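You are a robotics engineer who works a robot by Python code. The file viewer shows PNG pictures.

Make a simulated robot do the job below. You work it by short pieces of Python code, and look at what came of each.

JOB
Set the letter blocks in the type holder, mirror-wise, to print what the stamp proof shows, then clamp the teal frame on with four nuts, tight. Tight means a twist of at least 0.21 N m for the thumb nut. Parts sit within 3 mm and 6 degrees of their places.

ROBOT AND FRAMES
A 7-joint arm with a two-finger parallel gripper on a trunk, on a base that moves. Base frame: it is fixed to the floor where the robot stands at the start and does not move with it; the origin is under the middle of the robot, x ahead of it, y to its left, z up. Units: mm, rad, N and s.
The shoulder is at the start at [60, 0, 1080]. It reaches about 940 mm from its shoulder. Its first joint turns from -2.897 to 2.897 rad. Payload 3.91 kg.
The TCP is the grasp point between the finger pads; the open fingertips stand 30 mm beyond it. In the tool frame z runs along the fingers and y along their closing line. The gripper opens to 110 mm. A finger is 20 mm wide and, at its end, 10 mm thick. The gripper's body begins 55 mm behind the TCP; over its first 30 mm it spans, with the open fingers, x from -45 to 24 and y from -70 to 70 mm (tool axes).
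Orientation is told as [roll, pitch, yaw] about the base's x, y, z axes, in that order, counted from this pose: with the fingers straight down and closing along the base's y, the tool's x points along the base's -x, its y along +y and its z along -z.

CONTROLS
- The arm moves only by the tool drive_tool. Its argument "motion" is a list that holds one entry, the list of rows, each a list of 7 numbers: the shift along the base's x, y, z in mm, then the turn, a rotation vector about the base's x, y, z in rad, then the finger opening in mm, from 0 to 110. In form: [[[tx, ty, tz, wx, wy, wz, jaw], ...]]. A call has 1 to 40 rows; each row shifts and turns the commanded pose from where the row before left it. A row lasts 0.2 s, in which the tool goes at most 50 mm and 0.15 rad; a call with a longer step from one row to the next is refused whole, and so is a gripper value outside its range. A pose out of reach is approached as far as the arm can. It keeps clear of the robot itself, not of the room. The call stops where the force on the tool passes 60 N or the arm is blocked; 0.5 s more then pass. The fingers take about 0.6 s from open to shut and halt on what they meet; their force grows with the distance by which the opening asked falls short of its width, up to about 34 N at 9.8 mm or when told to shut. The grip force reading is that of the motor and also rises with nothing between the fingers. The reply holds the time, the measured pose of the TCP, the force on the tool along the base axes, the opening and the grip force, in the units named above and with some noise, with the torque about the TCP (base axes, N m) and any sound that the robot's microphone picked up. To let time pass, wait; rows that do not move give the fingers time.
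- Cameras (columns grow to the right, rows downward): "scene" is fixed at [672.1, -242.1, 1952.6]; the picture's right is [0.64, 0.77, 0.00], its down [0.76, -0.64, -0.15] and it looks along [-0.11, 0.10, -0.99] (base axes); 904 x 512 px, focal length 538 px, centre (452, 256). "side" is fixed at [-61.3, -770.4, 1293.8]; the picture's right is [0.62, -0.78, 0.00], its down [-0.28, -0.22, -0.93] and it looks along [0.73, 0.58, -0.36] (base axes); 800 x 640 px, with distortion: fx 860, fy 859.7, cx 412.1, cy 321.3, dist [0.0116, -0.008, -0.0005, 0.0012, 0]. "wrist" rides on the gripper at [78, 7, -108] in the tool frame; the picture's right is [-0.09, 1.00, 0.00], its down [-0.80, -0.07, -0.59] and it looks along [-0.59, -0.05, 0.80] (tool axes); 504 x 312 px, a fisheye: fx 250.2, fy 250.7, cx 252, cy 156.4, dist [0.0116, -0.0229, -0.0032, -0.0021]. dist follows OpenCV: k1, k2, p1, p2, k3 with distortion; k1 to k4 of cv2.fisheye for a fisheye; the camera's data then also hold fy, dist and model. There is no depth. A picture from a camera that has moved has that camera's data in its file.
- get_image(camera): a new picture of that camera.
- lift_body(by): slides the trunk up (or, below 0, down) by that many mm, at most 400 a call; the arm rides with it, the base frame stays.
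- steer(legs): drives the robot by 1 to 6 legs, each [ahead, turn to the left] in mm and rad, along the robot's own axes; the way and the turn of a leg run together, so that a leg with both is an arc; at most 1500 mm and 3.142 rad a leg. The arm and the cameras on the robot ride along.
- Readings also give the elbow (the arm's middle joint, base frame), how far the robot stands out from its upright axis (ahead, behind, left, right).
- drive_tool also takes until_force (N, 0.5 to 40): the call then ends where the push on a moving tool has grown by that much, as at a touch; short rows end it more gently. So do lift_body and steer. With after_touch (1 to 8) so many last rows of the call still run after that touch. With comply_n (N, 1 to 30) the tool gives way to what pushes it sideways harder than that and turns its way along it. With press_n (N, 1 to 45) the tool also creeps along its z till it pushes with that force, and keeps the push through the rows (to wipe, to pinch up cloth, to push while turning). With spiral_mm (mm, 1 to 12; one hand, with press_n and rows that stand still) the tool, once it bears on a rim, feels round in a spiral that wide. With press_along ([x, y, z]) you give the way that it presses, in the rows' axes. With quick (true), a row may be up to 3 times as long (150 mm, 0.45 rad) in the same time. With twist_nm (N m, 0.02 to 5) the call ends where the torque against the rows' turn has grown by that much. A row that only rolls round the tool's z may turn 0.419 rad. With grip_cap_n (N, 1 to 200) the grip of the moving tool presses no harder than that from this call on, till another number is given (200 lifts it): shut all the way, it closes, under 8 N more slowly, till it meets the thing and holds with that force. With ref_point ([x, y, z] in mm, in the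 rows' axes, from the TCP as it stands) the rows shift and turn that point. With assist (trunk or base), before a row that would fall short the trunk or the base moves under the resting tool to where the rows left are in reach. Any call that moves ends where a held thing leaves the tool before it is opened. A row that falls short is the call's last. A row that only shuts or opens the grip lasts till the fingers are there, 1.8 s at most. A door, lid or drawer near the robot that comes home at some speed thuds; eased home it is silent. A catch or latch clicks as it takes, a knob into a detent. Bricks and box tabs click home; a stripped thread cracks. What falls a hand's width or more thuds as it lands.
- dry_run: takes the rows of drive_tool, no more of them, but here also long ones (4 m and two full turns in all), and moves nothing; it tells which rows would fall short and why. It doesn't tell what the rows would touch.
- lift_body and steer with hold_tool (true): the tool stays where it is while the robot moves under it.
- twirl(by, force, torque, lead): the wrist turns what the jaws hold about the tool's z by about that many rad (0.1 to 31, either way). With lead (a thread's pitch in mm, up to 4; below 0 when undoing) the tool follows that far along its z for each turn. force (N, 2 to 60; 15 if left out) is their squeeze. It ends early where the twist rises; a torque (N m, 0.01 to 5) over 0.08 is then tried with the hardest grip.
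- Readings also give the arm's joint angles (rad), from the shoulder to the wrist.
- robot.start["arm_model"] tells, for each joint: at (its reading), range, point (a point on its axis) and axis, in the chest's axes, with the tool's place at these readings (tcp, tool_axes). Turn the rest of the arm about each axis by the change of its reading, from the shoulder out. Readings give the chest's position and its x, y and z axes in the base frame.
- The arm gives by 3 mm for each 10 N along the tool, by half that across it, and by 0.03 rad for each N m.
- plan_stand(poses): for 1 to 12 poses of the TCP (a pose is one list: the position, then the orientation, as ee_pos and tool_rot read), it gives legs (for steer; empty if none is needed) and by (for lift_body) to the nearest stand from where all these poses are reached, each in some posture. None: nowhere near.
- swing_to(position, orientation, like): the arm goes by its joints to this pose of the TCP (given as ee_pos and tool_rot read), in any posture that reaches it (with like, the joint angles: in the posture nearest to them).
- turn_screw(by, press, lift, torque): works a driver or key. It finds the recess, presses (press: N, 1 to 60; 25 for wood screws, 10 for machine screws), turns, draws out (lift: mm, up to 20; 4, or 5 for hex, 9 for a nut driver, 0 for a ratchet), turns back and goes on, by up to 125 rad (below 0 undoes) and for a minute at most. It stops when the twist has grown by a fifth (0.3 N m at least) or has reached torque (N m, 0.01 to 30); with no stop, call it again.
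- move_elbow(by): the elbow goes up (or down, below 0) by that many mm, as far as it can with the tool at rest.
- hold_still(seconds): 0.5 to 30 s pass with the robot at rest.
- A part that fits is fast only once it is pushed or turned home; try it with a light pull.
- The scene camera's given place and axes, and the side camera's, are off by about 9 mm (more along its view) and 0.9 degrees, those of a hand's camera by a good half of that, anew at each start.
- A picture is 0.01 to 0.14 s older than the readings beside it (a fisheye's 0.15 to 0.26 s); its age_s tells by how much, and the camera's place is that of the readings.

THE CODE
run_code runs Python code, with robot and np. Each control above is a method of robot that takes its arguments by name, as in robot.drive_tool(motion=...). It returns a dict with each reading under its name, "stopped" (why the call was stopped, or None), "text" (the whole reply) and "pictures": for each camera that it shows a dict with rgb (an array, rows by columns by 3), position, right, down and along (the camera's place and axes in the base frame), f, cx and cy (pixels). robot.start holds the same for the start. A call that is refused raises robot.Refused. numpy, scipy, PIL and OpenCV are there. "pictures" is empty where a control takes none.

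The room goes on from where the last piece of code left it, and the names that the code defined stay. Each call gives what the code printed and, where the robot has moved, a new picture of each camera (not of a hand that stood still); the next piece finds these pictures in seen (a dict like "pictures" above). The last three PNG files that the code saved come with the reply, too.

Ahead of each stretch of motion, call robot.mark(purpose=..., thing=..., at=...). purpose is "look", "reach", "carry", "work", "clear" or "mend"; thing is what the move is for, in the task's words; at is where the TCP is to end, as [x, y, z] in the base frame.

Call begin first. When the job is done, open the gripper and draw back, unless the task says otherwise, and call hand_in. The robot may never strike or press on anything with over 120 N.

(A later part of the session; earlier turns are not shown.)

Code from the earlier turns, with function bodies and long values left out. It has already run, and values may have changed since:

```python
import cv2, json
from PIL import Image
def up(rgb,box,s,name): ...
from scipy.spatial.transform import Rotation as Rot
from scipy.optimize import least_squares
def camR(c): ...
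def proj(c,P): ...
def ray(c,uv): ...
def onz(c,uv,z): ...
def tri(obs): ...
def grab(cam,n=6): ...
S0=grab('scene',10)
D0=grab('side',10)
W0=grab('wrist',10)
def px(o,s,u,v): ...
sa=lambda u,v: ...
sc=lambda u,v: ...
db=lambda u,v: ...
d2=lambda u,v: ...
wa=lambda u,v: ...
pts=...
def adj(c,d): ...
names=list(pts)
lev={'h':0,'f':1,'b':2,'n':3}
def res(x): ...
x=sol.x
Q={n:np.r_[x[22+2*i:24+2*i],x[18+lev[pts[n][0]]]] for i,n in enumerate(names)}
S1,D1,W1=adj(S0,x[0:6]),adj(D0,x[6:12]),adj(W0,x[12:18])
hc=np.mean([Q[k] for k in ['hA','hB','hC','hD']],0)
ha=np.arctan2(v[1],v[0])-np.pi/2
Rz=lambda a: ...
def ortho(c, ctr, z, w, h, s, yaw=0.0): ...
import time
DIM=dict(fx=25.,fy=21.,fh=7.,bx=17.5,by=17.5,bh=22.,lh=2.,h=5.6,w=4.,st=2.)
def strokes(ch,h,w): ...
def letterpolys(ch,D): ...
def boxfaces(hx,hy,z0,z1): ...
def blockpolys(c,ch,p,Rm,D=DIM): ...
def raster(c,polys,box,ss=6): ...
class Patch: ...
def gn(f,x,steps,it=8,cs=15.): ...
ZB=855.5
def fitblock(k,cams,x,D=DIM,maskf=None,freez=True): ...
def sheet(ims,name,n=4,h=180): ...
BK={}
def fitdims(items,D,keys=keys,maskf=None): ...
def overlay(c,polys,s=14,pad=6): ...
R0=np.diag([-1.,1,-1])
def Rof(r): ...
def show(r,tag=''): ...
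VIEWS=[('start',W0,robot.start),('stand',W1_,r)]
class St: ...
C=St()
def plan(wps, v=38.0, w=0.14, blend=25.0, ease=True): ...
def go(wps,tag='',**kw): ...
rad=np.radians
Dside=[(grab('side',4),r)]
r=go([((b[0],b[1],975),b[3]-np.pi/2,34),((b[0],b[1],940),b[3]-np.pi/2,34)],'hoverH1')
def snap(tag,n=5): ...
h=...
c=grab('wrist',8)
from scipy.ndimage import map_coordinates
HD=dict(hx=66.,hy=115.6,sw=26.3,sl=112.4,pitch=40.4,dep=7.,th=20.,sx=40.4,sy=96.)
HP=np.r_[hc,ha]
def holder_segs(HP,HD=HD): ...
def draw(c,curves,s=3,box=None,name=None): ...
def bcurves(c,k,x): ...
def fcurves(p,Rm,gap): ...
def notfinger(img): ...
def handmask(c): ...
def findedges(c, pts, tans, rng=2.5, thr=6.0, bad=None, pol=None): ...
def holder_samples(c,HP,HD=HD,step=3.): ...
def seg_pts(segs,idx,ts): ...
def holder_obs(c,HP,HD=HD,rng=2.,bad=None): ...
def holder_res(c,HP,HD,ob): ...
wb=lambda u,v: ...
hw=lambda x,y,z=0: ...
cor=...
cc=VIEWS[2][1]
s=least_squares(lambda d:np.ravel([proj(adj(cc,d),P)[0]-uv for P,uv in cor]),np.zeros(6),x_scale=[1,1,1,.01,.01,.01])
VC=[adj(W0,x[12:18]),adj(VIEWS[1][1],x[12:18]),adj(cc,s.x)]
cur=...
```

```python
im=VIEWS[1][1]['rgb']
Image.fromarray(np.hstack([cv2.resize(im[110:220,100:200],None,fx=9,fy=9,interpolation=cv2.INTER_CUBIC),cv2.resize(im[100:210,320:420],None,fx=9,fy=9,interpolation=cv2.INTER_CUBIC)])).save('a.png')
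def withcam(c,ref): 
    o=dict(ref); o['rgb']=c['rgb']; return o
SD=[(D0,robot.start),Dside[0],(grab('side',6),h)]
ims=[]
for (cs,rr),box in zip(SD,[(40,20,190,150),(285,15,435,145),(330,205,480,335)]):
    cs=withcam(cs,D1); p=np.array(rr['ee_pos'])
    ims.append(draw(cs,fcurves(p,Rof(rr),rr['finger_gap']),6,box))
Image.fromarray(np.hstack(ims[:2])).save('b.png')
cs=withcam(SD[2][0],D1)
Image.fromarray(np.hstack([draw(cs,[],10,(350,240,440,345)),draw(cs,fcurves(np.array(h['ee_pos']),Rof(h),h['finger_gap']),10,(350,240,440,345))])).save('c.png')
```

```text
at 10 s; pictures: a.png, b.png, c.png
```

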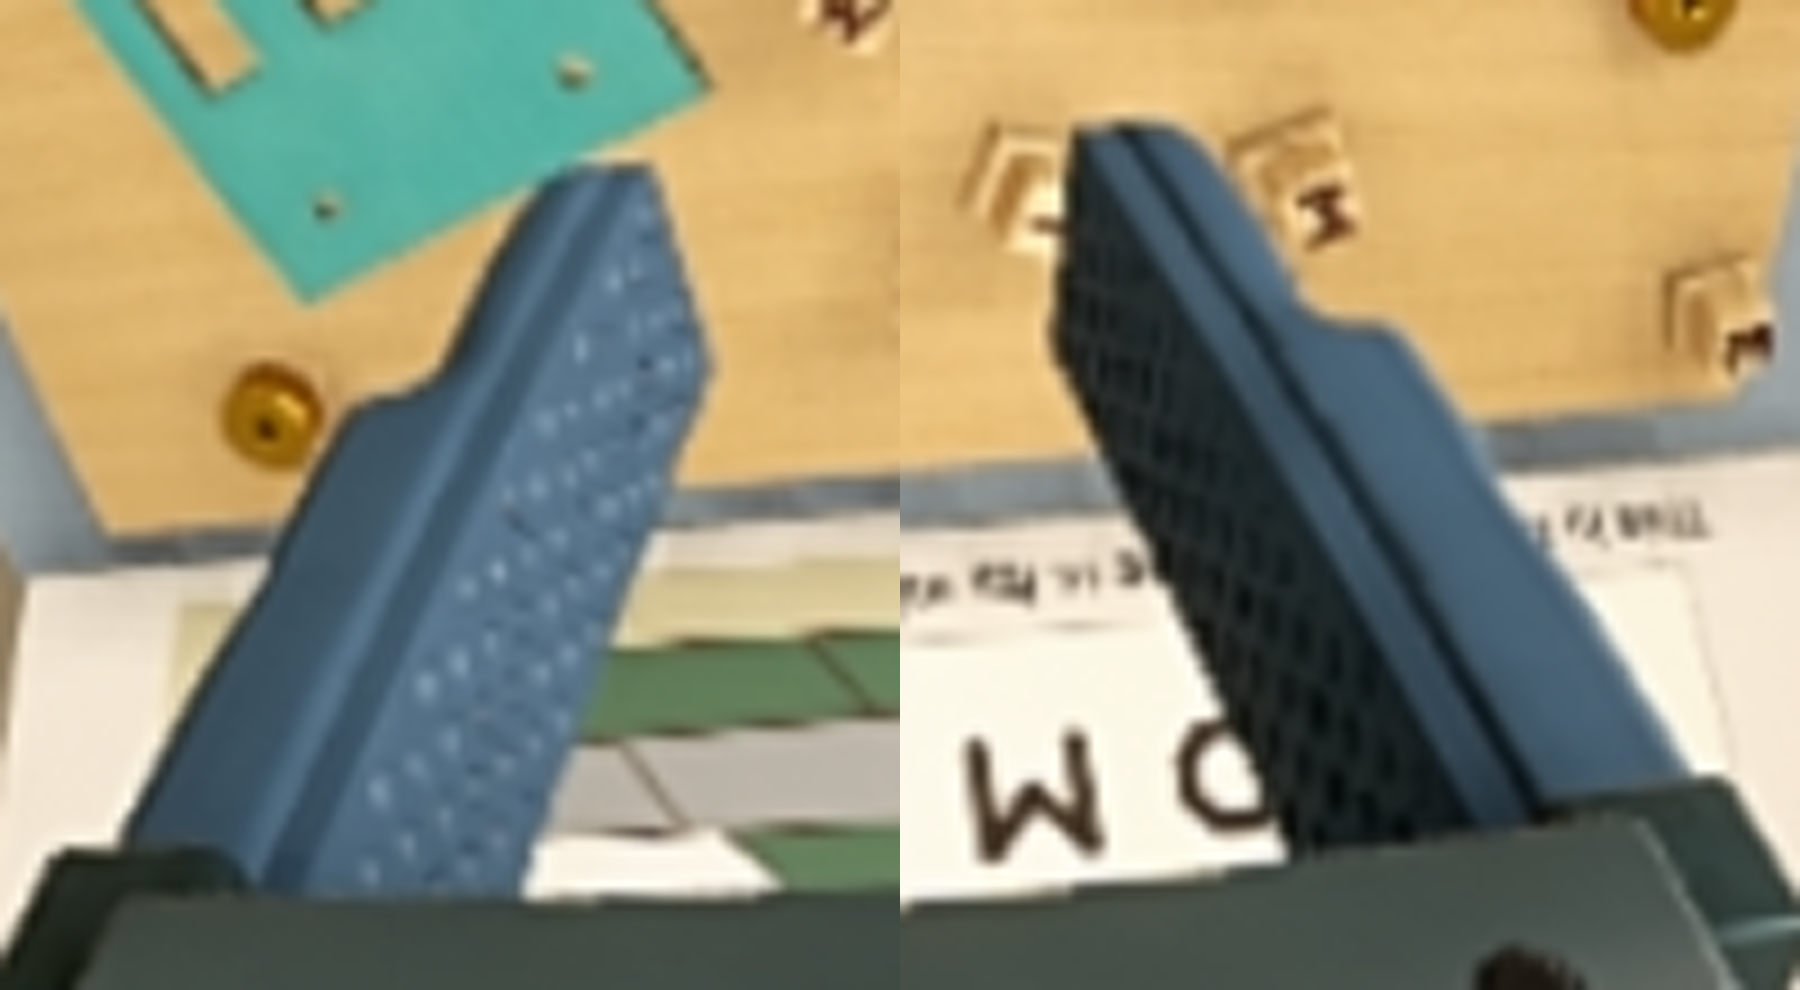

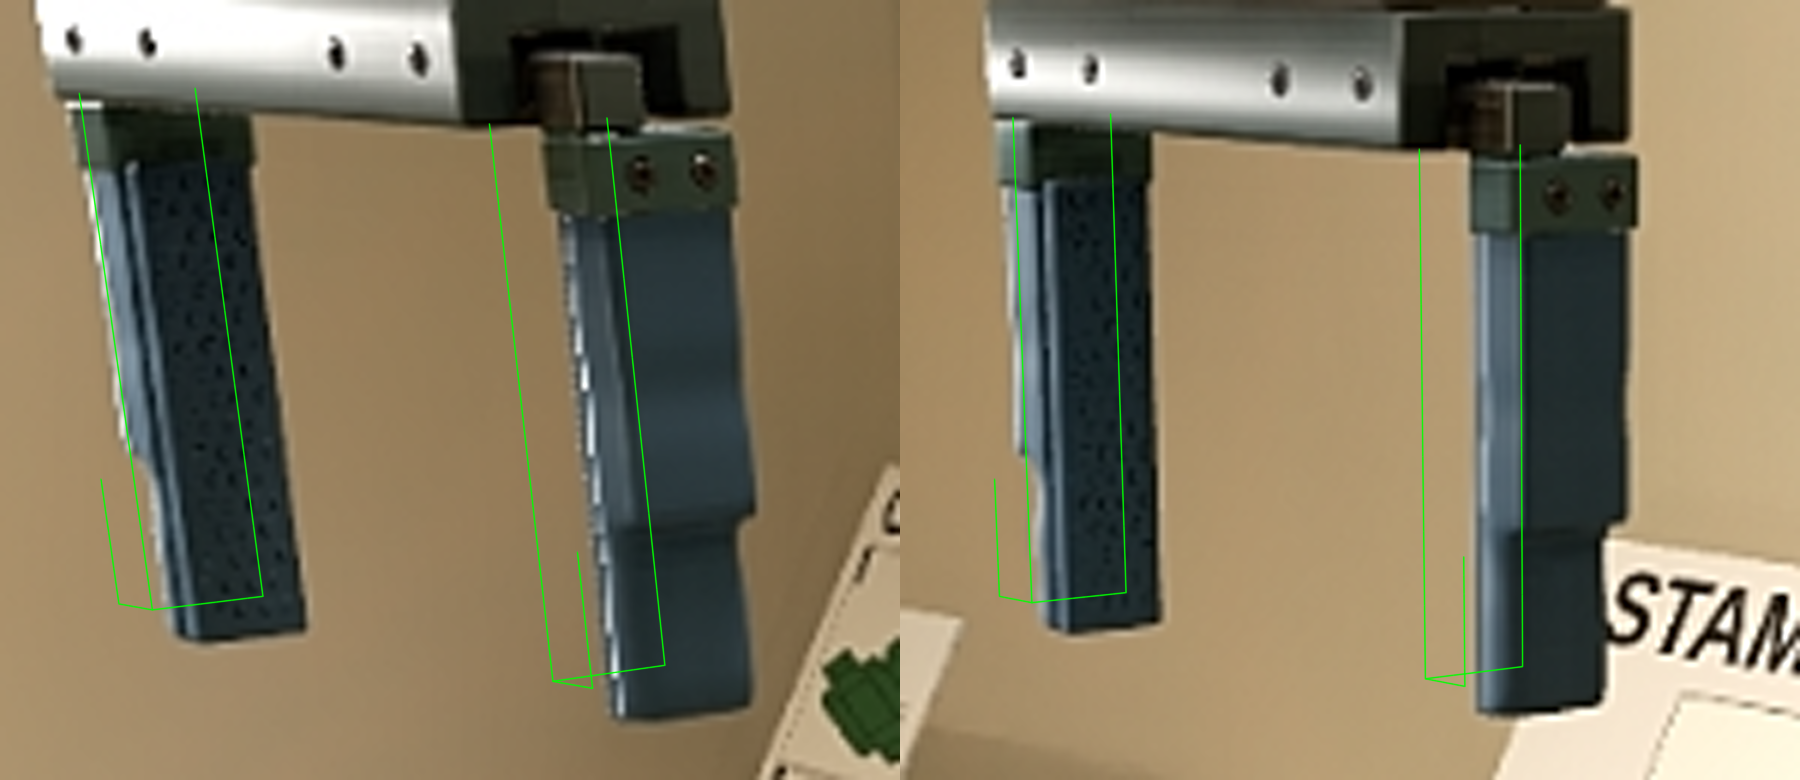

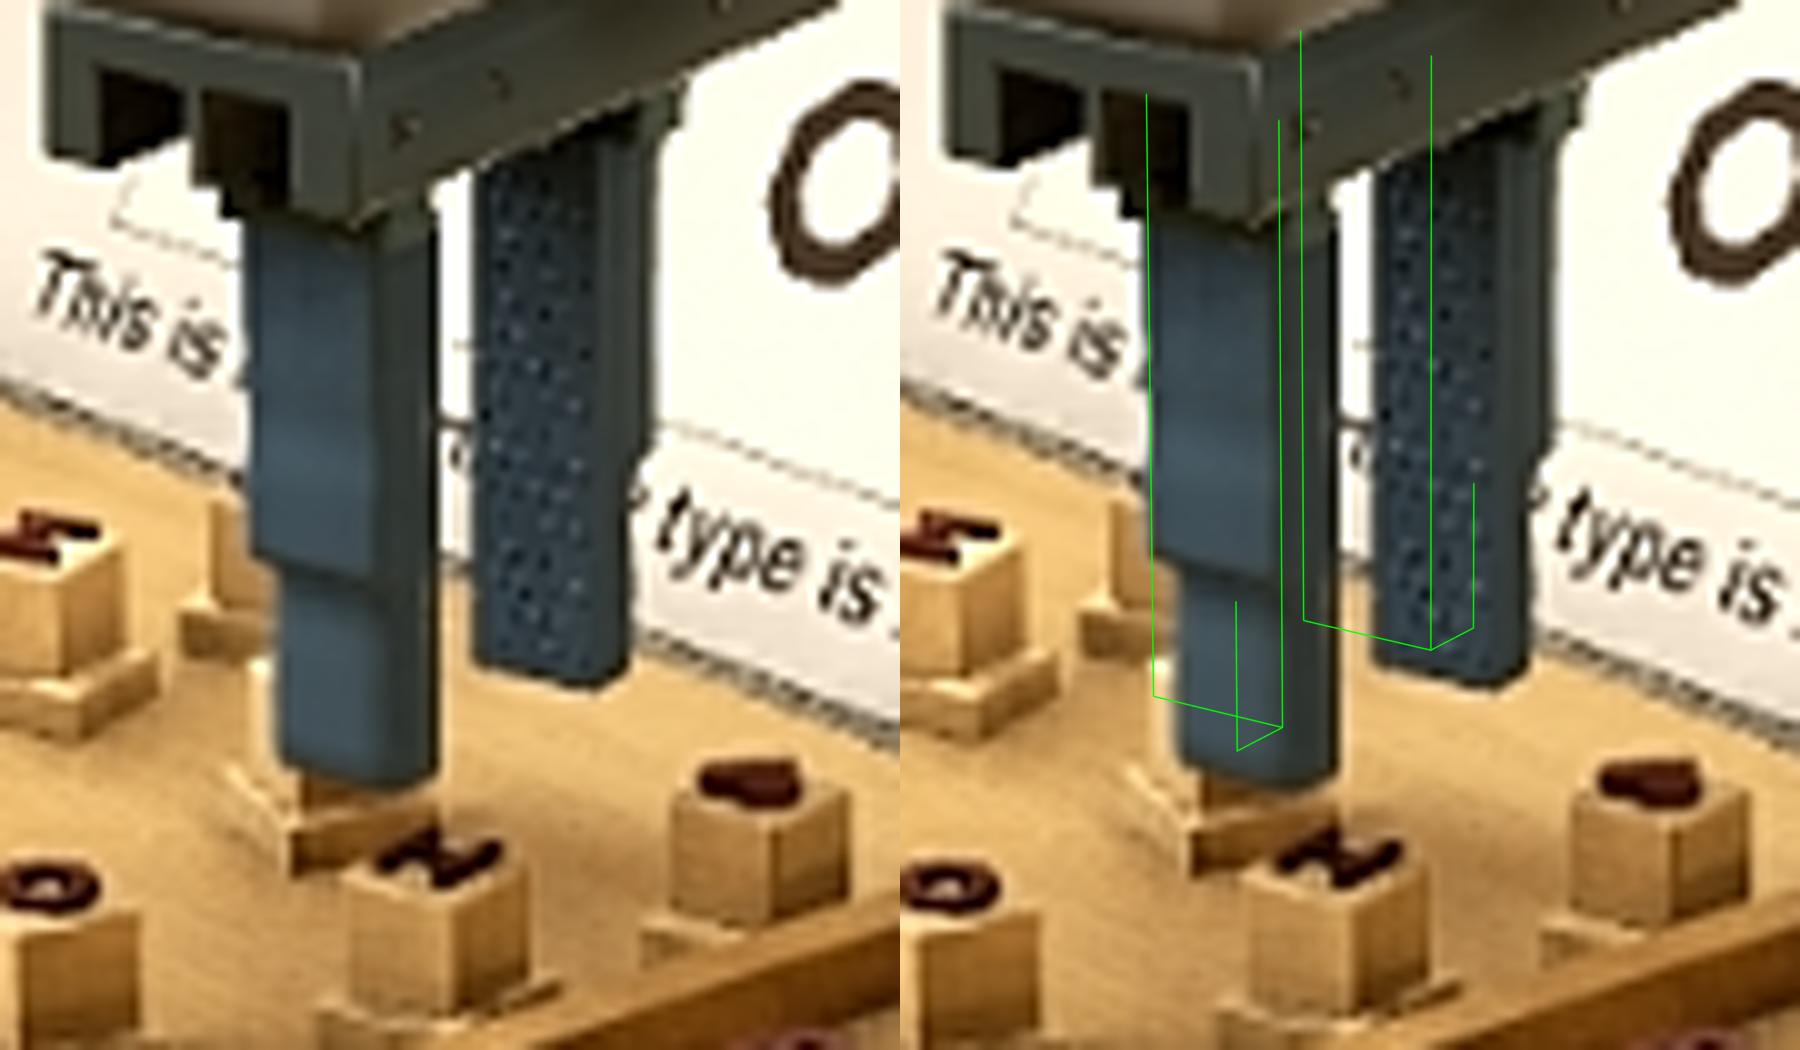

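```python
import copy
Xn_p=np.array([78.,7,-108]); Xn_R=camR(W0)@Rof(robot.start)   # rows: camera axes in tool frame
Xn_R=camR(VIEWS[2][1])@Rof(VIEWS[2][2])
def toolpose_from_cam(c):   # tool pose implied by the camera's given pose
    Rt=camR(c).T@Xn_R; return c['position']-Rt@Xn_p,Rt
def camfrom(c,p,Rt,X):
    o=dict(c); o['position']=p+Rt@(Xn_p+X[:3]); o['right'],o['down'],o['along']=Xn_R@Rot.from_rotvec(X[3:6]).as_matrix().T@Rt.T; return o
def blockobs(c,k,b,bad=None):
    pl=blockpolys(c,k[0],b[:3],Rz(b[3])); q=proj(c,np.vstack([V for l,V in pl])); H,Wd=c['rgb'].shape[:2]
    if q[:,0].min()<0 or q[:,1].min()<0 or q[:,0].max()>Wd-1 or q[:,1].max()>H-1: return None
    if bad is not None and bad[q[:,1].astype(int),q[:,0].astype(int)].mean()>.05: return None
    y,e,im=fitblock(k,[c],b,freez=False,maskf=notfinger if c.get('model')=='fisheye' else None)
    return proj(c,y[:3]+[0,0,18])[0],y,e,im[0]
# refine each hand view on the holder first
for i in range(3):
    c=VC[i]; bad=handmask(c)
    for rng in (3,2,1.5):
        ob=holder_obs(c,HP,HD,rng,bad)
        s=least_squares(lambda d:np.r_[holder_res(adj(c,d),HP,HD,ob)/.3,d/[1,1,1,.002,.002,.002]],np.zeros(6),loss='soft_l1',x_scale=[1,1,1,.01,.01,.01]); c=adj(c,s.x)
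    VC[i]=c; print(i,len(ob[0]),np.std(s.fun)*.3)
OB={'S':{},'D':{},0:{},1:{},2:{}}; HOB={}
for key,c in [('S',S1),('D',D1),(0,VC[0]),(1,VC[1]),(2,VC[2])]:
    bad=handmask(c) if key not in ('S','D') else None
    for k in BK:
        o=blockobs(c,k,BK[k],bad)
        if o: OB[key][k]=o[0]
    HOB[key]=holder_obs(c,HP,HD,1.5,bad); print(key,list(OB[key]),len(HOB[key][0]))
FW=[(1,110.,1,-1,px((100,110),9,651,166)),(1,110.,-1,-1,px((100,110),9,716,368)),(1,110.,1,1,px((320,100),9,173,127)),(1,110.,-1,1,px((320,100),9,148,352)),(2,33.8,1,-1,px((170,90),9,514,291)),(2,33.8,1,1,px((170,90),9,1010,243))]
FL=[(110.,-1,px((100,110),9,522,890)),(110.,1,px((320,100),9,388,855)),(33.8,-1,px((170,90),9,487,1050)),(33.8,1,px((170,90),9,1103,1010))]
FS=[(0,110.,1,1,px((40,20),6,198,641)),(0,110.,-1,1,px((40,20),6,307,631)),(0,110.,1,-1,px((40,20),6,612,712)),(1,110.,1,1,px((285,15),6,168,633)),(1,110.,-1,1,px((285,15),6,262,622)),(1,110.,1,-1,px((285,15),6,577,708)),(2,33.8,-1,-1,px((350,240),10,473,662)),(2,33.8,1,-1,px((350,240),10,596,692)),(2,33.8,1,1,px((350,240),10,440,772))]
hk=['hx','hy','sw','sl','pitch','dep']; bn=list(BK); mn=[n for n in names if pts[n][0]!='h']
PAR=dict(S=x[0:6].copy(),D=x[6:12].copy(),X=np.zeros(6),dv=np.zeros((3,6)),HP=HP.copy(),HD=np.array([HD[k] for k in hk]),zb=np.array([856.8]),lev=x[19:22].copy(),B=np.array([BK[k][:2] for k in bn]),M=np.array([Q[n][:2] for n in mn]),F=np.array([10.,0]))
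def pack(P): return np.concatenate([np.ravel(v) for v in P.values()])
def unpack(v,T):
    o={};i=0
    for k,a in T.items(): o[k]=v[i:i+a.size].reshape(a.shape); i+=a.size
    return o
def viewtool(i,P):
    p,Rt=toolpose_from_cam(VIEWS[i][1]); d=P['dv'][i]; return p+d[:3],Rot.from_rotvec(d[3:]).as_matrix()@Rt
def cams_of(P):
    cs={'S':adj(S0,P['S']),'D':adj(D0,P['D'])}
    for i in range(len(P['dv'])): cs[i]=camfrom(VIEWS[i][1],*viewtool(i,P),P['X'])
    return cs
def ba(v,parts=False):
    P=unpack(v,PAR); cs=cams_of(P); hd=dict(HD,**dict(zip(hk,P['HD']))); o={}
    o['blk']=np.concatenate([np.ravel(proj(cs[key],np.c_[P['B'][[bn.index(k) for k in ob]],np.full(len(ob),P['zb'][0]+18)])-np.array(list(ob.values())))/.25 for key,ob in OB.items() if ob])
    o['hol']=np.concatenate([holder_res(cs[key],P['HP'],hd,ob)/.7 for key,ob in HOB.items() if len(ob[0])])
    m=[]
    for j,key in enumerate(['S','D',0]):
        ii=[i for i,n in enumerate(mn) if pts[n][1+j] is not None]
        m.append(np.ravel(proj(cs[key],np.c_[P['M'][ii],[P['lev'][lev[pts[mn[i]][0]]-1] for i in ii]])-np.array([pts[mn[i]][1+j] for i in ii]))/.45)
    o['man']=np.concatenate(m); wx,dg=P['F']; ct=camfrom(W0,np.zeros(3),np.eye(3),P['X'])
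    o['fw']=np.concatenate([(proj(ct,[sx*wx,sy*(g+dg)/2,30])[0]-uv)/.4 for i,g,sx,sy,uv in FW])
    fl=[]
    for g,sy,uv in FL:
        d=ray(ct,uv)[0]; t=(-wx-ct['position'][0])/d[0]; fl.append(((ct['position']+t*d)[1]-sy*(g+dg)/2)/.4)
    o['fl']=np.array(fl); fs=[]
    for i,g,sx,sy,uv in FS:
        p,Rt=viewtool(i,P); fs.append((proj(cs['D'],p+Rt@[sx*wx,sy*(g+dg)/2,30])[0]-uv)/.6)
    o['fs']=np.concatenate(fs)
    o['pri']=np.r_[P['S']/np.r_[[7]*3,[.012]*3],P['D']/np.r_[[7]*3,[.012]*3],P['X']/np.r_[[4]*3,[.006]*3],np.ravel(P['dv']/np.r_[[2.]*3,[.003]*3]),(wx-10)/.5,dg/.7]
    return o if parts else np.concatenate(list(o.values()))
def runba():
    global PAR
    s=least_squares(ba,pack(PAR),loss='soft_l1',x_scale='jac',max_nfev=25); PAR=unpack(s.x,PAR)
    dg=[1,1,1,57.3,57.3,57.3]
    for k in 'SDX': print(k,PAR[k]*dg)
    print('dv\n',PAR['dv']*dg); print('HP',PAR['HP']*[1,1,1,57.3],dict(zip(hk,PAR['HD'].round(2))),'zb',PAR['zb'],PAR['lev'],'F',PAR['F'])
    print({k:(len(v),round(float(np.sqrt(np.mean(v**2))),2)) for k,v in ba(s.x,True).items()})
t=time.time(); runba(); print(time.time()-t)
for i in range(3): print(viewtool(i,PAR)[0],VIEWS[i][2]['ee_pos'])
print(PAR['B'][bn.index('H1')])
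```

```text
0 224 0.5345748386179799
1 288 0.4542004165922943
2 321 0.3001015029681236
S ['M1', 'M2', 'T1', 'T2', 'V1', 'V2', 'H1', 'H2', 'E1', 'E2', 'E3', 'E4', 'W', 'O1', 'O2', 'A', 'L', 'F'] 269
D ['M1', 'M2', 'T1', 'T2', 'V1', 'V2', 'H1', 'H2', 'E1', 'E2', 'E3', 'E4', 'W', 'O1', 'O2', 'A', 'L', 'F'] 587
0 ['E2', 'O1', 'O2', 'A', 'L', 'F'] 221
1 ['M1', 'T2', 'V2', 'H1', 'E2', 'E3', 'E4', 'W', 'O1', 'O2', 'A', 'L', 'F'] 287
2 ['V2', 'H1'] 321
S [ 0.48  2.62 -9.3  -0.63  0.25 -0.11]
D [  2.58 -12.31  -0.31  -0.42   0.01  -0.01]
X [ 5.68 -2.08 -2.66 -0.16  0.02  0.2 ]
dv
 [[ 5.88  1.07 -4.82  0.01 -0.16  0.16]
 [ 7.08 -0.96 -5.33  0.4  -0.21  0.01]
 [11.72 -2.41 -7.92  0.04  0.04 -0.  ]]
HP [ 580.1  -189.4   877.27   -9.67] {'hx': np.float64(66.91), 'hy': np.float64(116.06), 'sw': np.float64(27.27), 'sl': np.float64(113.29), 'pitch': np.float64(40.45), 'dep': np.float64(8.11)} zb [857.61] [861.07 855.63 868.84] F [9.51 0.34]
{'blk': (114, 0.95), 'hol': (1685, 0.48), 'man': (118, 0.97), 'fw': (12, 1.23), 'fl': (4, 1.12), 'fs': (18, 1.56), 'pri': (38, 1.67)}
17.56225061416626
[ 416.42  -37.66 1191.59] [409.6, -38.2, 1197.4]
[ 595.29 -183.43 1191.19] [588.3, -182.4, 1196.7]
[ 746.27 -116.17  931.27] [734.5, -114.5, 938.2]
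[ 736.93 -119.12]
at 10 s; pictures: none, as the robot has not moved
```

```python
def runba(it=4):
    global PAR
    v=pack(PAR); st=pack({k:(np.tile(np.r_[[.01]*3,[1e-5]*3],a.size//6).reshape(a.shape) if k in ('S','D','X','dv') else (np.array([.01,.01,.01,1e-5]) if k=='HP' else np.full(a.shape,.01))) for k,a in PAR.items()})
    npri=len(ba(v,True)['pri'])
    for k in range(it):
        r0=ba(v); J=np.array([ba(v+np.eye(len(v))[i]*st[i])-r0 for i in range(len(v))]).T
        d=np.zeros(len(v))
        for q in range(6):
            rr=r0+J@d; w=1/np.sqrt(1+(rr/1.)**2); w[-npri:]=1
            d=-np.linalg.solve((J.T*w)@J,(J.T*w)@r0)
        v=v+d*st
    PAR=unpack(v,PAR); dg=[1,1,1,57.3,57.3,57.3]
    for k in 'SDX': print(k,PAR[k]*dg)
    print('dv\n',PAR['dv']*dg); print('HP',PAR['HP']*[1,1,1,57.3],dict(zip(hk,map(float,PAR['HD'].round(2)))),'zb',PAR['zb'],PAR['lev'],'F',PAR['F'])
    print({k:(len(a),round(float(np.sqrt(np.mean(a**2))),2)) for k,a in ba(v,True).items()})
def adopt():
    global HP,HD,S1,D1,ZB,CS,X
    CS=cams_of(PAR); S1,D1=CS['S'],CS['D']; HP=PAR['HP'].copy(); HD.update(dict(zip(hk,PAR['HD']))); ZB=PAR['zb'][0]; X=PAR['X'].copy()
    for i,k in enumerate(bn): BK[k][:2]=PAR['B'][i]; BK[k][2]=ZB
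    for i,n in enumerate(mn): Q[n]=np.r_[PAR['M'][i],PAR['lev'][lev[pts[n][0]]-1]]
runba(3); adopt()
print(viewtool(2,PAR)[0],BK['H1'])
c=CS[2]; ims=[]
for rep in range(2):
    it=[]
    for k in ['H1','V2']:
        y,e,im=fitblock(k,[c],BK[k],freez=False,maskf=notfinger); it.append((c,k[0],y[:3],Rz(y[3]))); print(k,y*[1,1,1,57.3],e)
    D,e=fitdims(it[:1],DIM,maskf=notfinger); print({k:round(float(v),2) for k,v in D.items()},e)
for cc,ch,p,Rm in it: ims.append(overlay(c,blockpolys(c,ch,p,Rm,D)))
sheet(ims,'a.png',1,700)
```

```text
S [ -9.47   5.35 -10.17  -0.75   0.31  -0.24]
D [-0.52 -4.98  1.25 -0.31 -0.18 -0.05]
X [ 6.49 -1.62 -4.16 -0.07  0.04  0.33]
dv
 [[ 0.02  0.86  0.6  -0.   -0.06  0.05]
 [ 0.36  0.86  0.25  0.11  0.08 -0.04]
 [ 0.43 -1.75 -0.12  0.01  0.02  0.04]]
HP [ 570.13 -189.47  887.54   -9.8 ] {'hx': 66.28, 'hy': 115.12, 'sw': 26.98, 'sl': 112.26, 'pitch': 40.06, 'dep': 8.01} zb [868.23] [871.62 866.39 879.52] F [9.67 1.25]
{'blk': (114, 0.89), 'hol': (1685, 0.47), 'man': (118, 0.82), 'fw': (12, 0.86), 'fl': (4, 0.77), 'fs': (18, 0.5), 'pri': (38, 0.68)}
[ 734.99 -115.51  939.07] [ 725.65 -119.99  868.23    3.24]
H1 [ 725.93 -120.02  868.23  186.31] 16.354647504420754
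V2 [ 773.92 -134.69  868.23  180.7 ] 13.958367772641841
{'fx': 24.52, 'fy': 21.04, 'fh': 6.76, 'bx': 17.8, 'by': 16.64, 'bh': 21.18, 'lh': 3.85, 'h': 5.28, 'w': 4.42, 'st': 3.36} 15.256174587912332
H1 [ 725.93 -120.02  868.23  186.31] 16.354647504420754
V2 [ 773.92 -134.69  868.23  180.7 ] 13.958367772641841
{'fx': 24.52, 'fy': 21.04, 'fh': 6.76, 'bx': 17.8, 'by': 16.64, 'bh': 21.18, 'lh': 3.85, 'h': 5.28, 'w': 4.42, 'st': 3.36} 15.256174587912332
at 10 s; pictures: a.png
```

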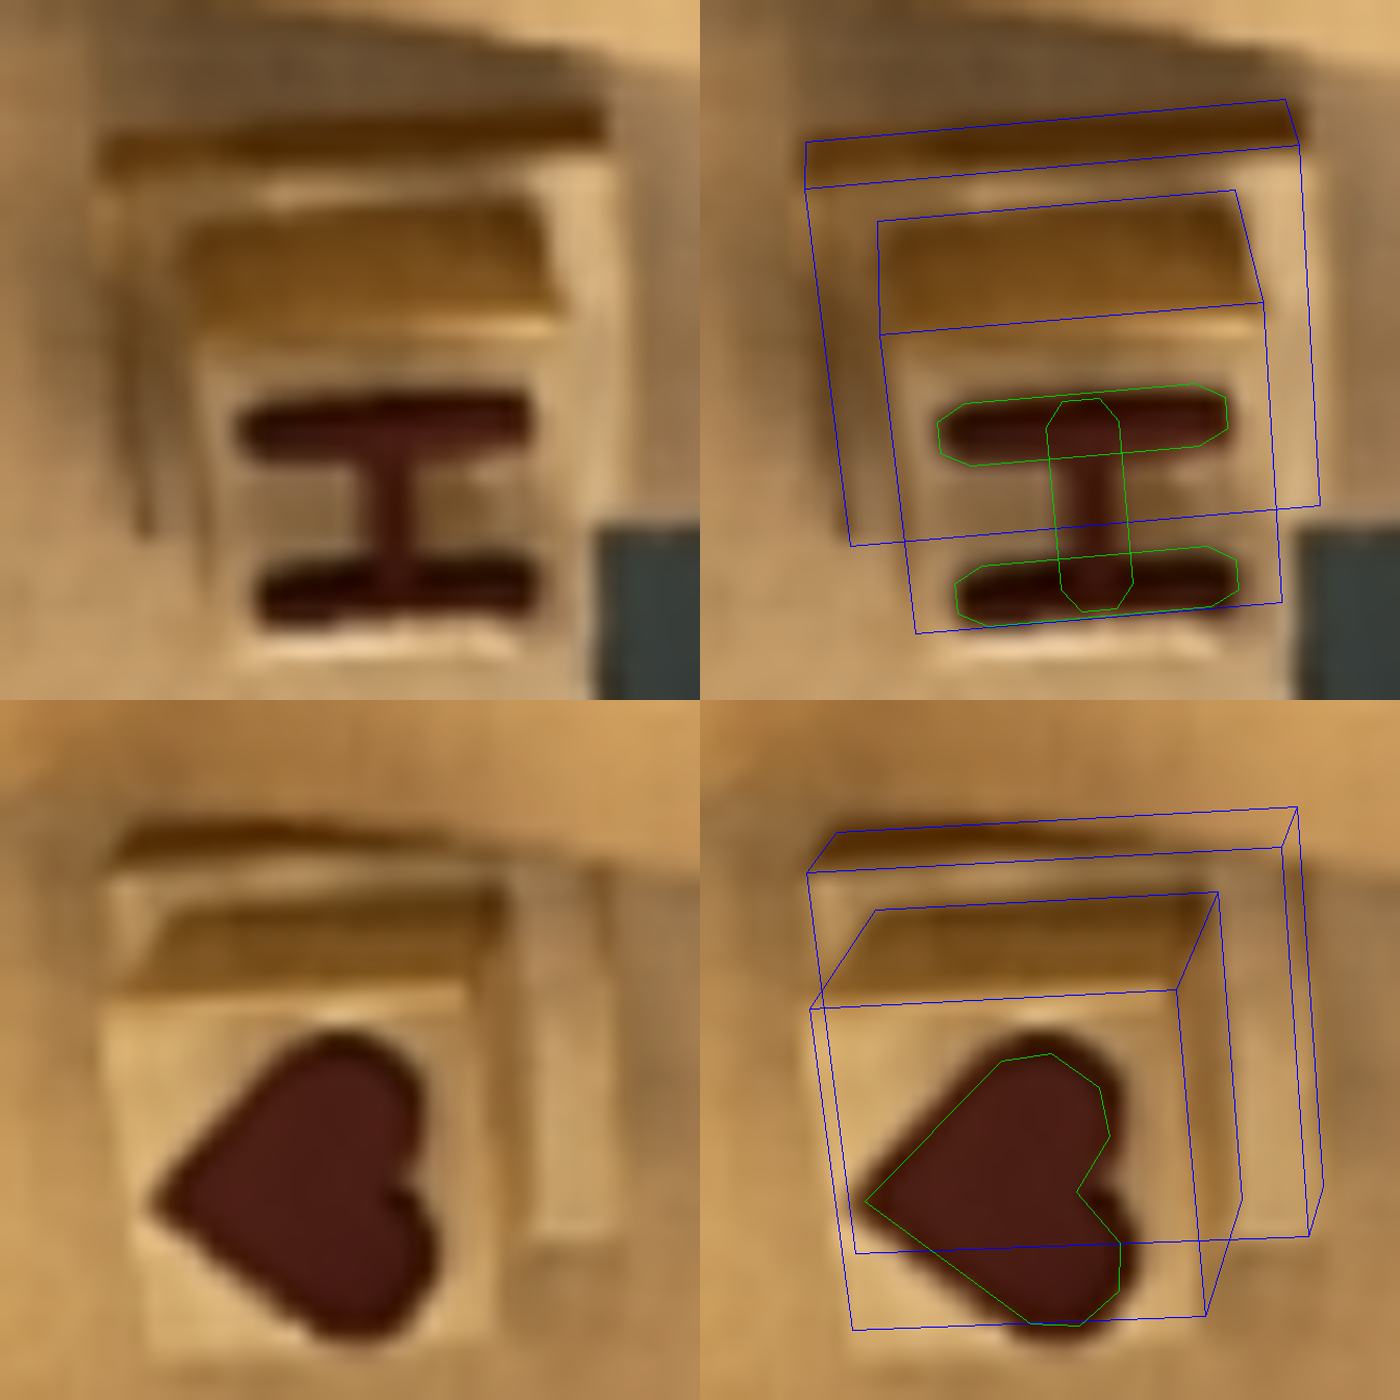

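```python
DIM.update(fx=25.,fy=21.,fh=7.,bx=17.2,by=17.2,bh=23.,lh=2.,h=5.5,w=4.4,st=2.8)
_lp=letterpolys
def letterpolys(ch,D):
    if ch=='V':
        half=[(-7.4,0),(1.0,6.9),(3.2,7.3),(5.3,6.3),(6.4,4.2),(6.2,1.8),(4.8,0)]
        return [np.array(half+[(a,-b) for a,b in half[-2:0:-1]])]
    return _lp(ch,D)
GZ=43.   # TCP above the block's sole
C.p=viewtool(2,PAR)[0].copy(); C.yaw=h['tool_rot'][2]
tg=np.array([725.8,-120.,868+GZ]); ps=rad(96)
r=go([(tg+[0,0,20],ps,34),(tg,ps,34)],'downH1',v=14,blend=8)
c=snap('atH1',3)
r=robot.drive_tool(motion=[[[0,0,0,0,0,0,12]]]); C.jaw=12; C.r=r; show(r,'grip')
c2=snap('heldH1',5)
def camnow(c,dp=np.zeros(3),dr=np.zeros(3)):
    p,Rt=toolpose_from_cam(c); return camfrom(c,p+dp,Rot.from_rotvec(dr).as_matrix()@Rt,X)
print(toolpose_from_cam(c)[0],toolpose_from_cam(c2)[0])
Image.fromarray(np.hstack([draw(camnow(c),bcurves(camnow(c),'H1',BK['H1']),9,(205,70,305,170)),draw(c2,[],9,(205,70,305,170))])).save('a.png')
```

```text
downH1 t 10.7 pos [728.2, -121.9, 911.7] rot [-0.11 -0.06 96.14] F [0.9, -0.4, 0.7] T [0.0, -0.02, 0.0] gap 33.8 grip 0.1 stop None
    ["joints allow a turn about the tool's z of: [5.585, -2.094]"]
    cmd [ 725.8 -120.   911. ] 96.0 j [0.175, 0.607, 0.342, 1.929, -0.319, 0.656, -1.491]
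grip t 11.3 pos [728.3, -121.9, 911.5] rot [-0.11 -0.06 96.14] F [0.3, -0.1, 0.1] T [0.03, 0.0, 0.01] gap 17.2 grip 17.6 stop None
    ['mean force: [-0.33, 0.18, -0.02]', "joints allow a turn about the tool's z of: [5.585, -2.094]"]
[ 728.23 -120.86  913.37] [ 728.44 -120.87  913.16]
at 11 s; pictures: scene, wrist, side, a.png
```

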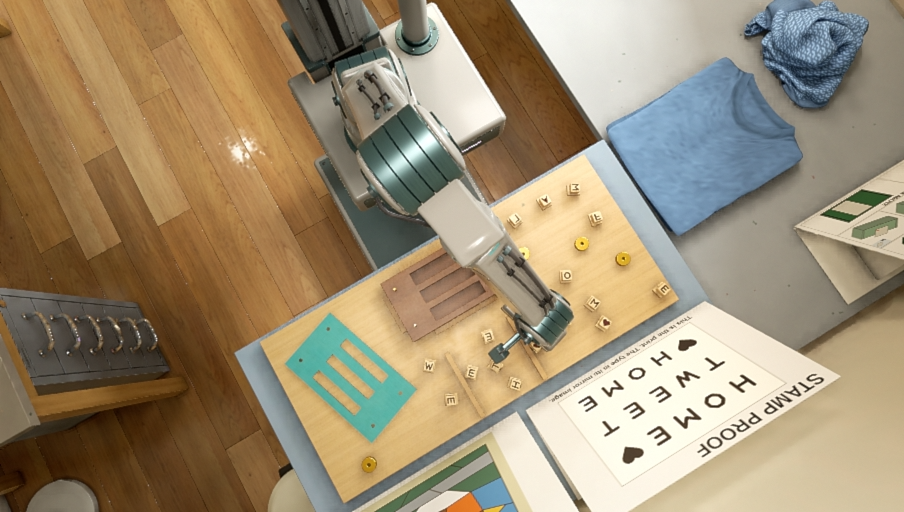

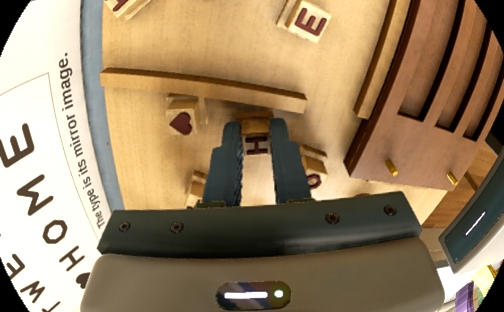

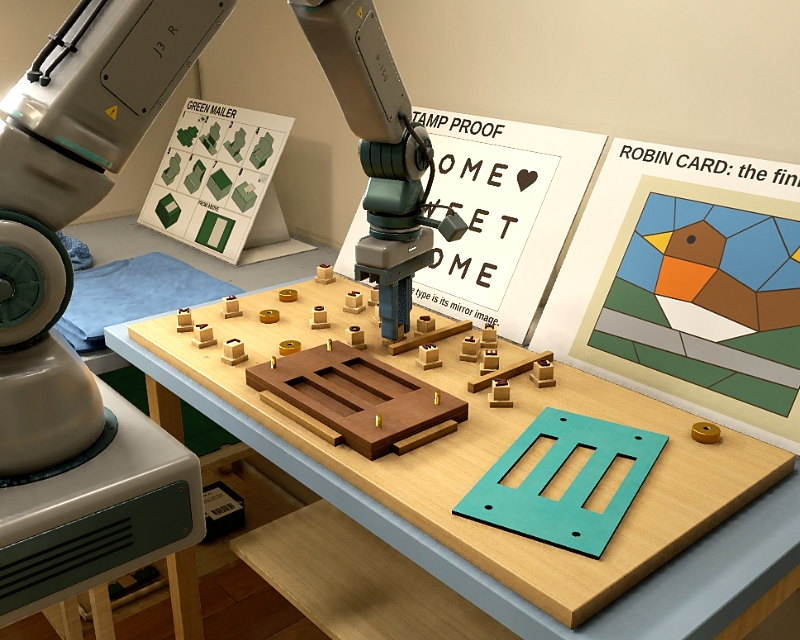

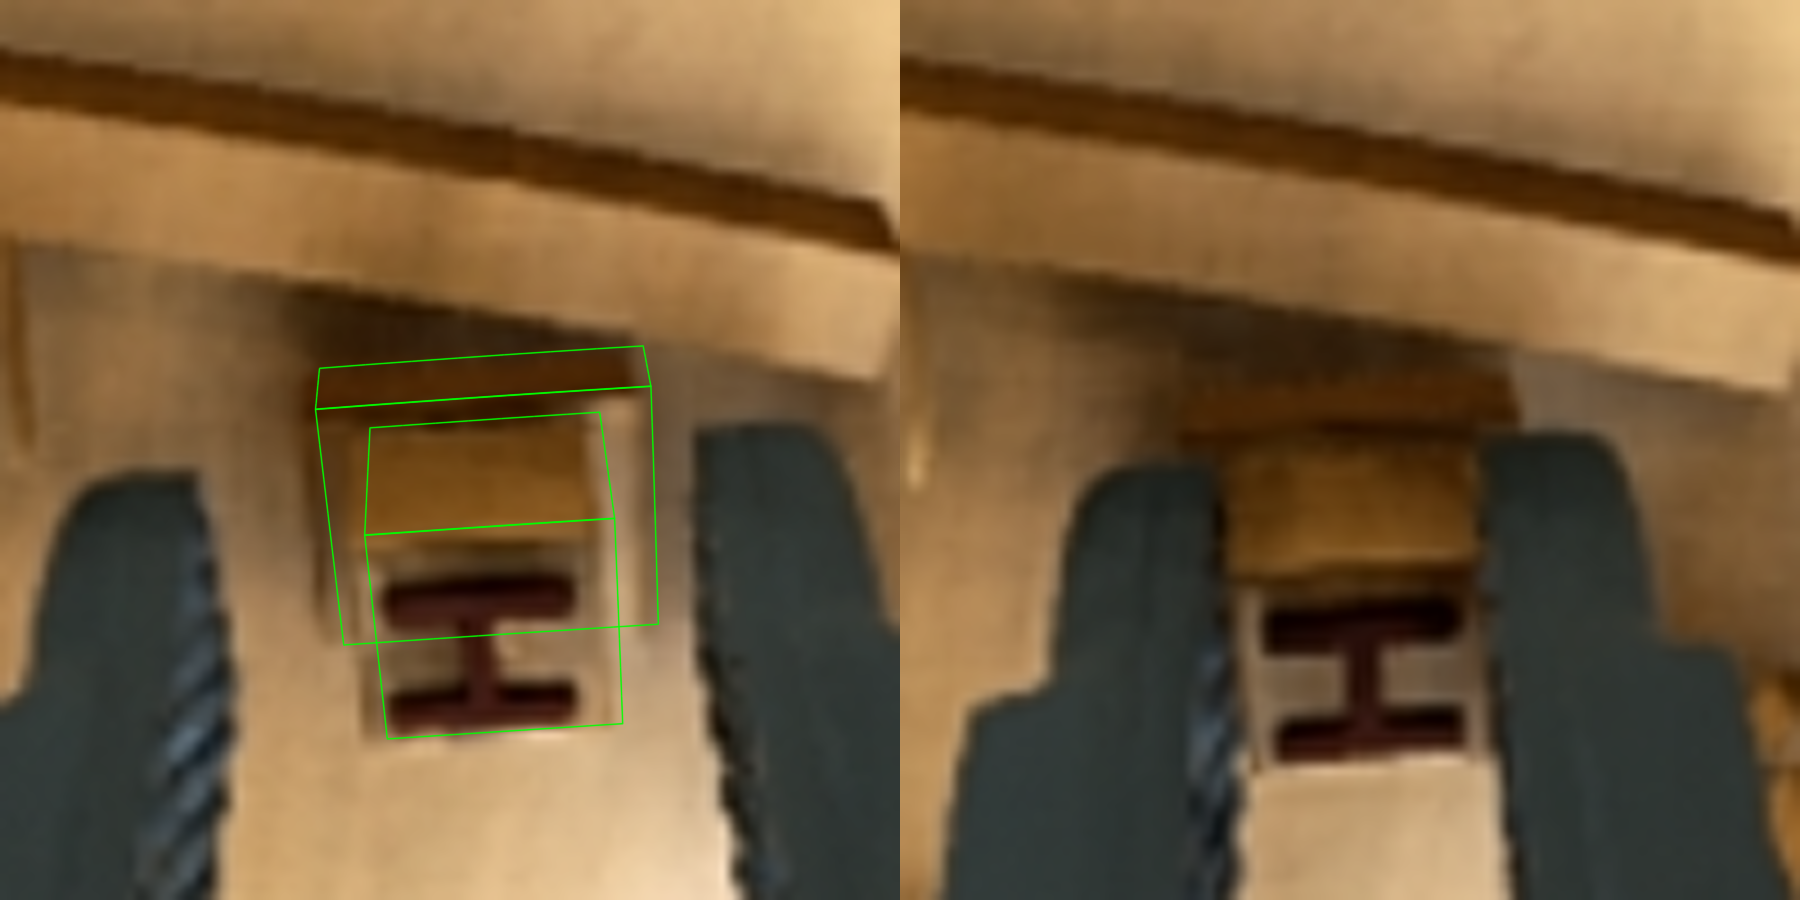

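```python
def snap(tag,n=4,wait=.45):
    time.sleep(wait); robot.get_image(camera='wrist')
    c=grab('wrist',n); VIEWS.append((tag,c,C.r)); return c
FREE=[k for k in BK if k!='H1']; PLACED={}
def polymask(c,polys,m,grow=5):
    t=np.zeros(m.shape,np.uint8)
    for l,V in polys:
        if ((V-c['position'])@c['along']).min()>10: cv2.fillPoly(t,[np.round(proj(c,V)).astype(np.int32)],1)
    return m|(cv2.dilate(t,np.ones((grow,grow),np.uint8))>0)
def locate(c,blocks=(),held=None,init=None,verbose=True,hold=True):
    p0,Rt0=toolpose_from_cam(c); d=np.zeros(6) if init is None else np.array(init,float); hm=handmask(c)
    mk=lambda d:camfrom(c,p0+d[:3],Rot.from_rotvec(d[3:]).as_matrix()@Rt0,X)
    bo=[]
    for rng in (5,3,1.5,1.5):
        cc=mk(d); bad=hm.copy()
        for k,b in PLACED.items(): bad=polymask(cc,blockpolys(cc,k[0],b[:3],Rz(b[3])),bad,7)
        if held is not None:
            Rt=Rot.from_rotvec(d[3:]).as_matrix()@Rt0
            bad=polymask(cc,blockpolys(cc,'H',p0+d[:3]+Rt@held[0],Rt@held[1]),bad,11)
        ob=holder_obs(cc,HP,HD,rng,bad)
        if not hold or len(ob[0])<25: ob=None
        if rng in (5,3):
            bo=[(k,blockobs(cc,k,BK[k],hm)) for k in blocks]; bo=[(BK[k][:3]+[0,0,18],o[0],k) for k,o in bo if o]
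        def f(d):
            cc=mk(d); o=[d/np.r_[[2.5]*3,[.0025]*3]]
            if ob is not None: o.append(holder_res(cc,HP,HD,ob)/.7)
            for P,uv,k in bo: o.append((proj(cc,P)[0]-uv)/.5)
            return np.concatenate(o)
        s=least_squares(f,d,loss='soft_l1',x_scale=[1,1,1,.01,.01,.01]); d=s.x
    Rt=Rot.from_rotvec(d[3:]).as_matrix()@Rt0; e=Rot.from_matrix(Rt@R0).as_euler('xyz'); p=p0+d[:3]
    if verbose: print('  loc',p,np.degrees(e),'d',d*[1,1,1,57.3,57.3,57.3],'n',0 if ob is None else len(ob[0]),[k for P,uv,k in bo],'rms',round(float(np.sqrt(np.mean(s.fun[6:]**2))),2) if len(s.fun)>6 else None)
    return dict(p=p,R=Rt,yaw=e[2],e=e,cam=mk(d),d=d,ob=ob,bo=bo)
La=locate(c,['V2','E2']); Lb=locate(c2,['V2','E2'])
y,e,im=fitblock('H1',[Lb['cam']],BK['H1'],freez=False,maskf=notfinger); print(y*[1,1,1,57.3],e, Lb['R'].T@(y[:3]-Lb['p']))
cur=[[p,q] for k,n,p,q in holder_segs(HP) if k!='floor']+bcurves(Lb['cam'],'H1',y)
for k in ['V2','E2','O2']: cur+=bcurves(Lb['cam'],k,BK[k])
draw(Lb['cam'],cur,5,(150,0,500,210),'a.png');
```

```text
loc [ 727.57 -122.6   915.27] [-0.13 -0.14 96.05] d [-0.66 -1.74  1.9   0.03  0.06 -0.1 ] n 317 ['V2'] rms 0.38
  loc [ 727.56 -122.31  912.32] [-0.16 -0.1  96.04] d [-0.88 -1.44 -0.84 -0.    0.03 -0.11] n 308 ['V2'] rms 0.37
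[ 727.05 -119.55  868.23  187.42] 13.479607021323552 [-2.73  0.34 44.1 ]
at 11 s; pictures: a.png
```

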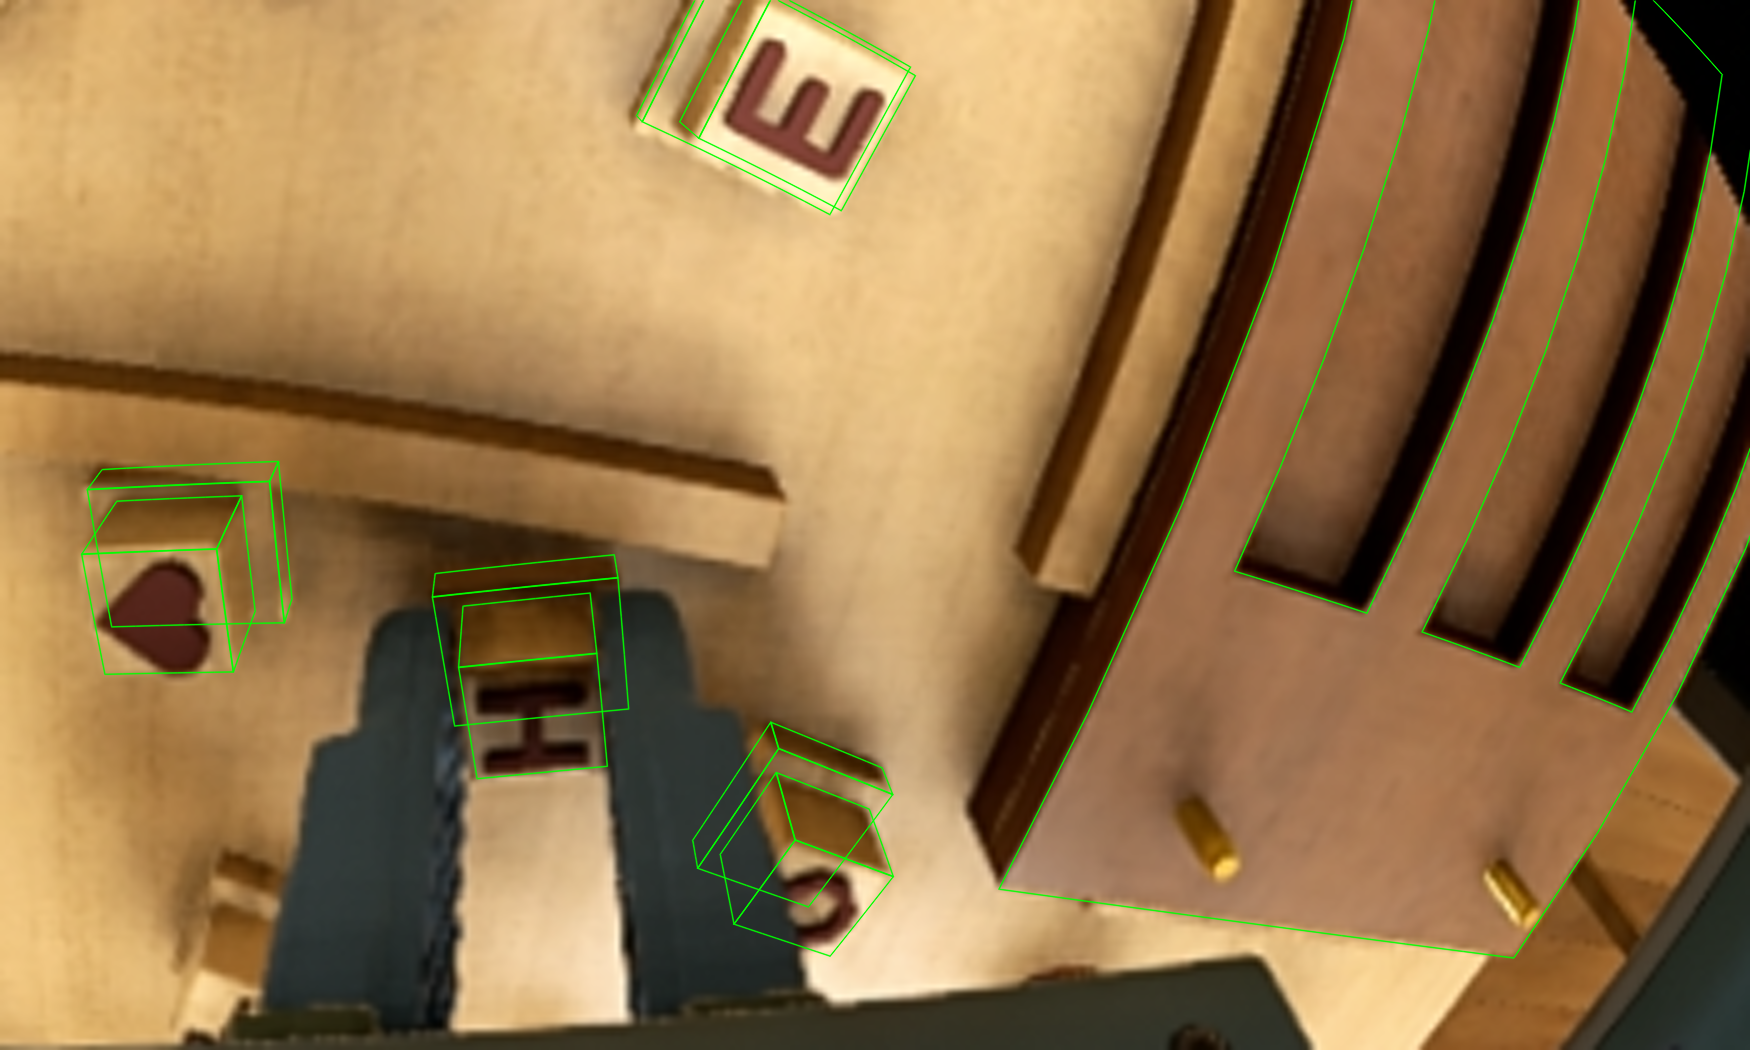

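```python
PITCH=22.
def hw(x,y,z=0): return Rz(HP[3])@[x,y,z]+HP[:3]
def toh(P): return Rz(-HP[3])@(np.array(P)-HP[:3])
def slot(i,j): return hw((1-i)*HD['pitch'],(j-2)*PITCH,0)
def Rtool(ps): return Rz(ps)@R0
DR=[]  # rows sent, to follow the commanded pose
C.sum=np.array([728.36,-123.7,911.93])
_go=go
def go(wps,tag='',**kw):
    p0=C.p.copy(); r=_go(wps,tag,**kw)
    C.sum=C.sum+(C.p-p0) if not r['stopped'] else np.array(r['ee_pos'],float)
    print('    read-sum',np.array(r['ee_pos'])-C.sum); return r
hp=np.array([-2.73,0.,44.1]); hR=R0.T@Rz(np.pi/2)  # block axes in the tool frame
ps=HP[3]+np.pi/2
tg=slot(0,0)+[0,0,12]-Rtool(ps)@hp
robot.mark(purpose='carry',thing='letter block H',at=[float(a) for a in tg-[0,0,20]])
C.p=Lb['p'].copy(); C.yaw=Lb['yaw']
r=go([((*C.p[:2],962),C.yaw,12),((*tg[:2],962),ps,12),(tg,ps,12)],'hover00',v=32,blend=18)
c=snap('hover00'); L=locate(c,[],held=(hp,hR)); print(tg)
cur=[[p,q] for k,n,p,q in holder_segs(HP) if k!='floor']
cur+=[np.vstack([V,V[:1]]) for l,V in blockpolys(L['cam'],'H',L['p']+L['R']@hp,L['R']@hR) if l<11]
Image.fromarray(np.hstack([draw(L['cam'],cur,7,(190,50,320,200)),draw(c,[],7,(190,50,320,200))])).save('a.png')
```

```text
hover00 t 13.6 pos [600.2, -240.8, 943.5] rot [-0.23 -0.06 80.27] F [-0.1, 0.5, -0.9] T [0.01, 0.01, -0.01] gap 17.2 grip 17.6 stop None
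    ["joints allow a turn about the tool's z of: [5.934, -2.269]"]
    cmd [ 601.65 -242.34  943.64] 80.2 j [0.511, 0.363, 0.3, 2.229, -0.194, 0.571, -1.648]
    read-sum [-2.25  2.92  0.25]
  loc [ 599.01 -242.26  948.29] [-1.57 -0.24 80.27] d [-1.26 -2.1   4.09 -0.04 -1.35 -0.05] n 179 [] rms 0.63
[ 601.65 -242.34  943.64]
at 14 s; pictures: scene, wrist, side, a.png
```

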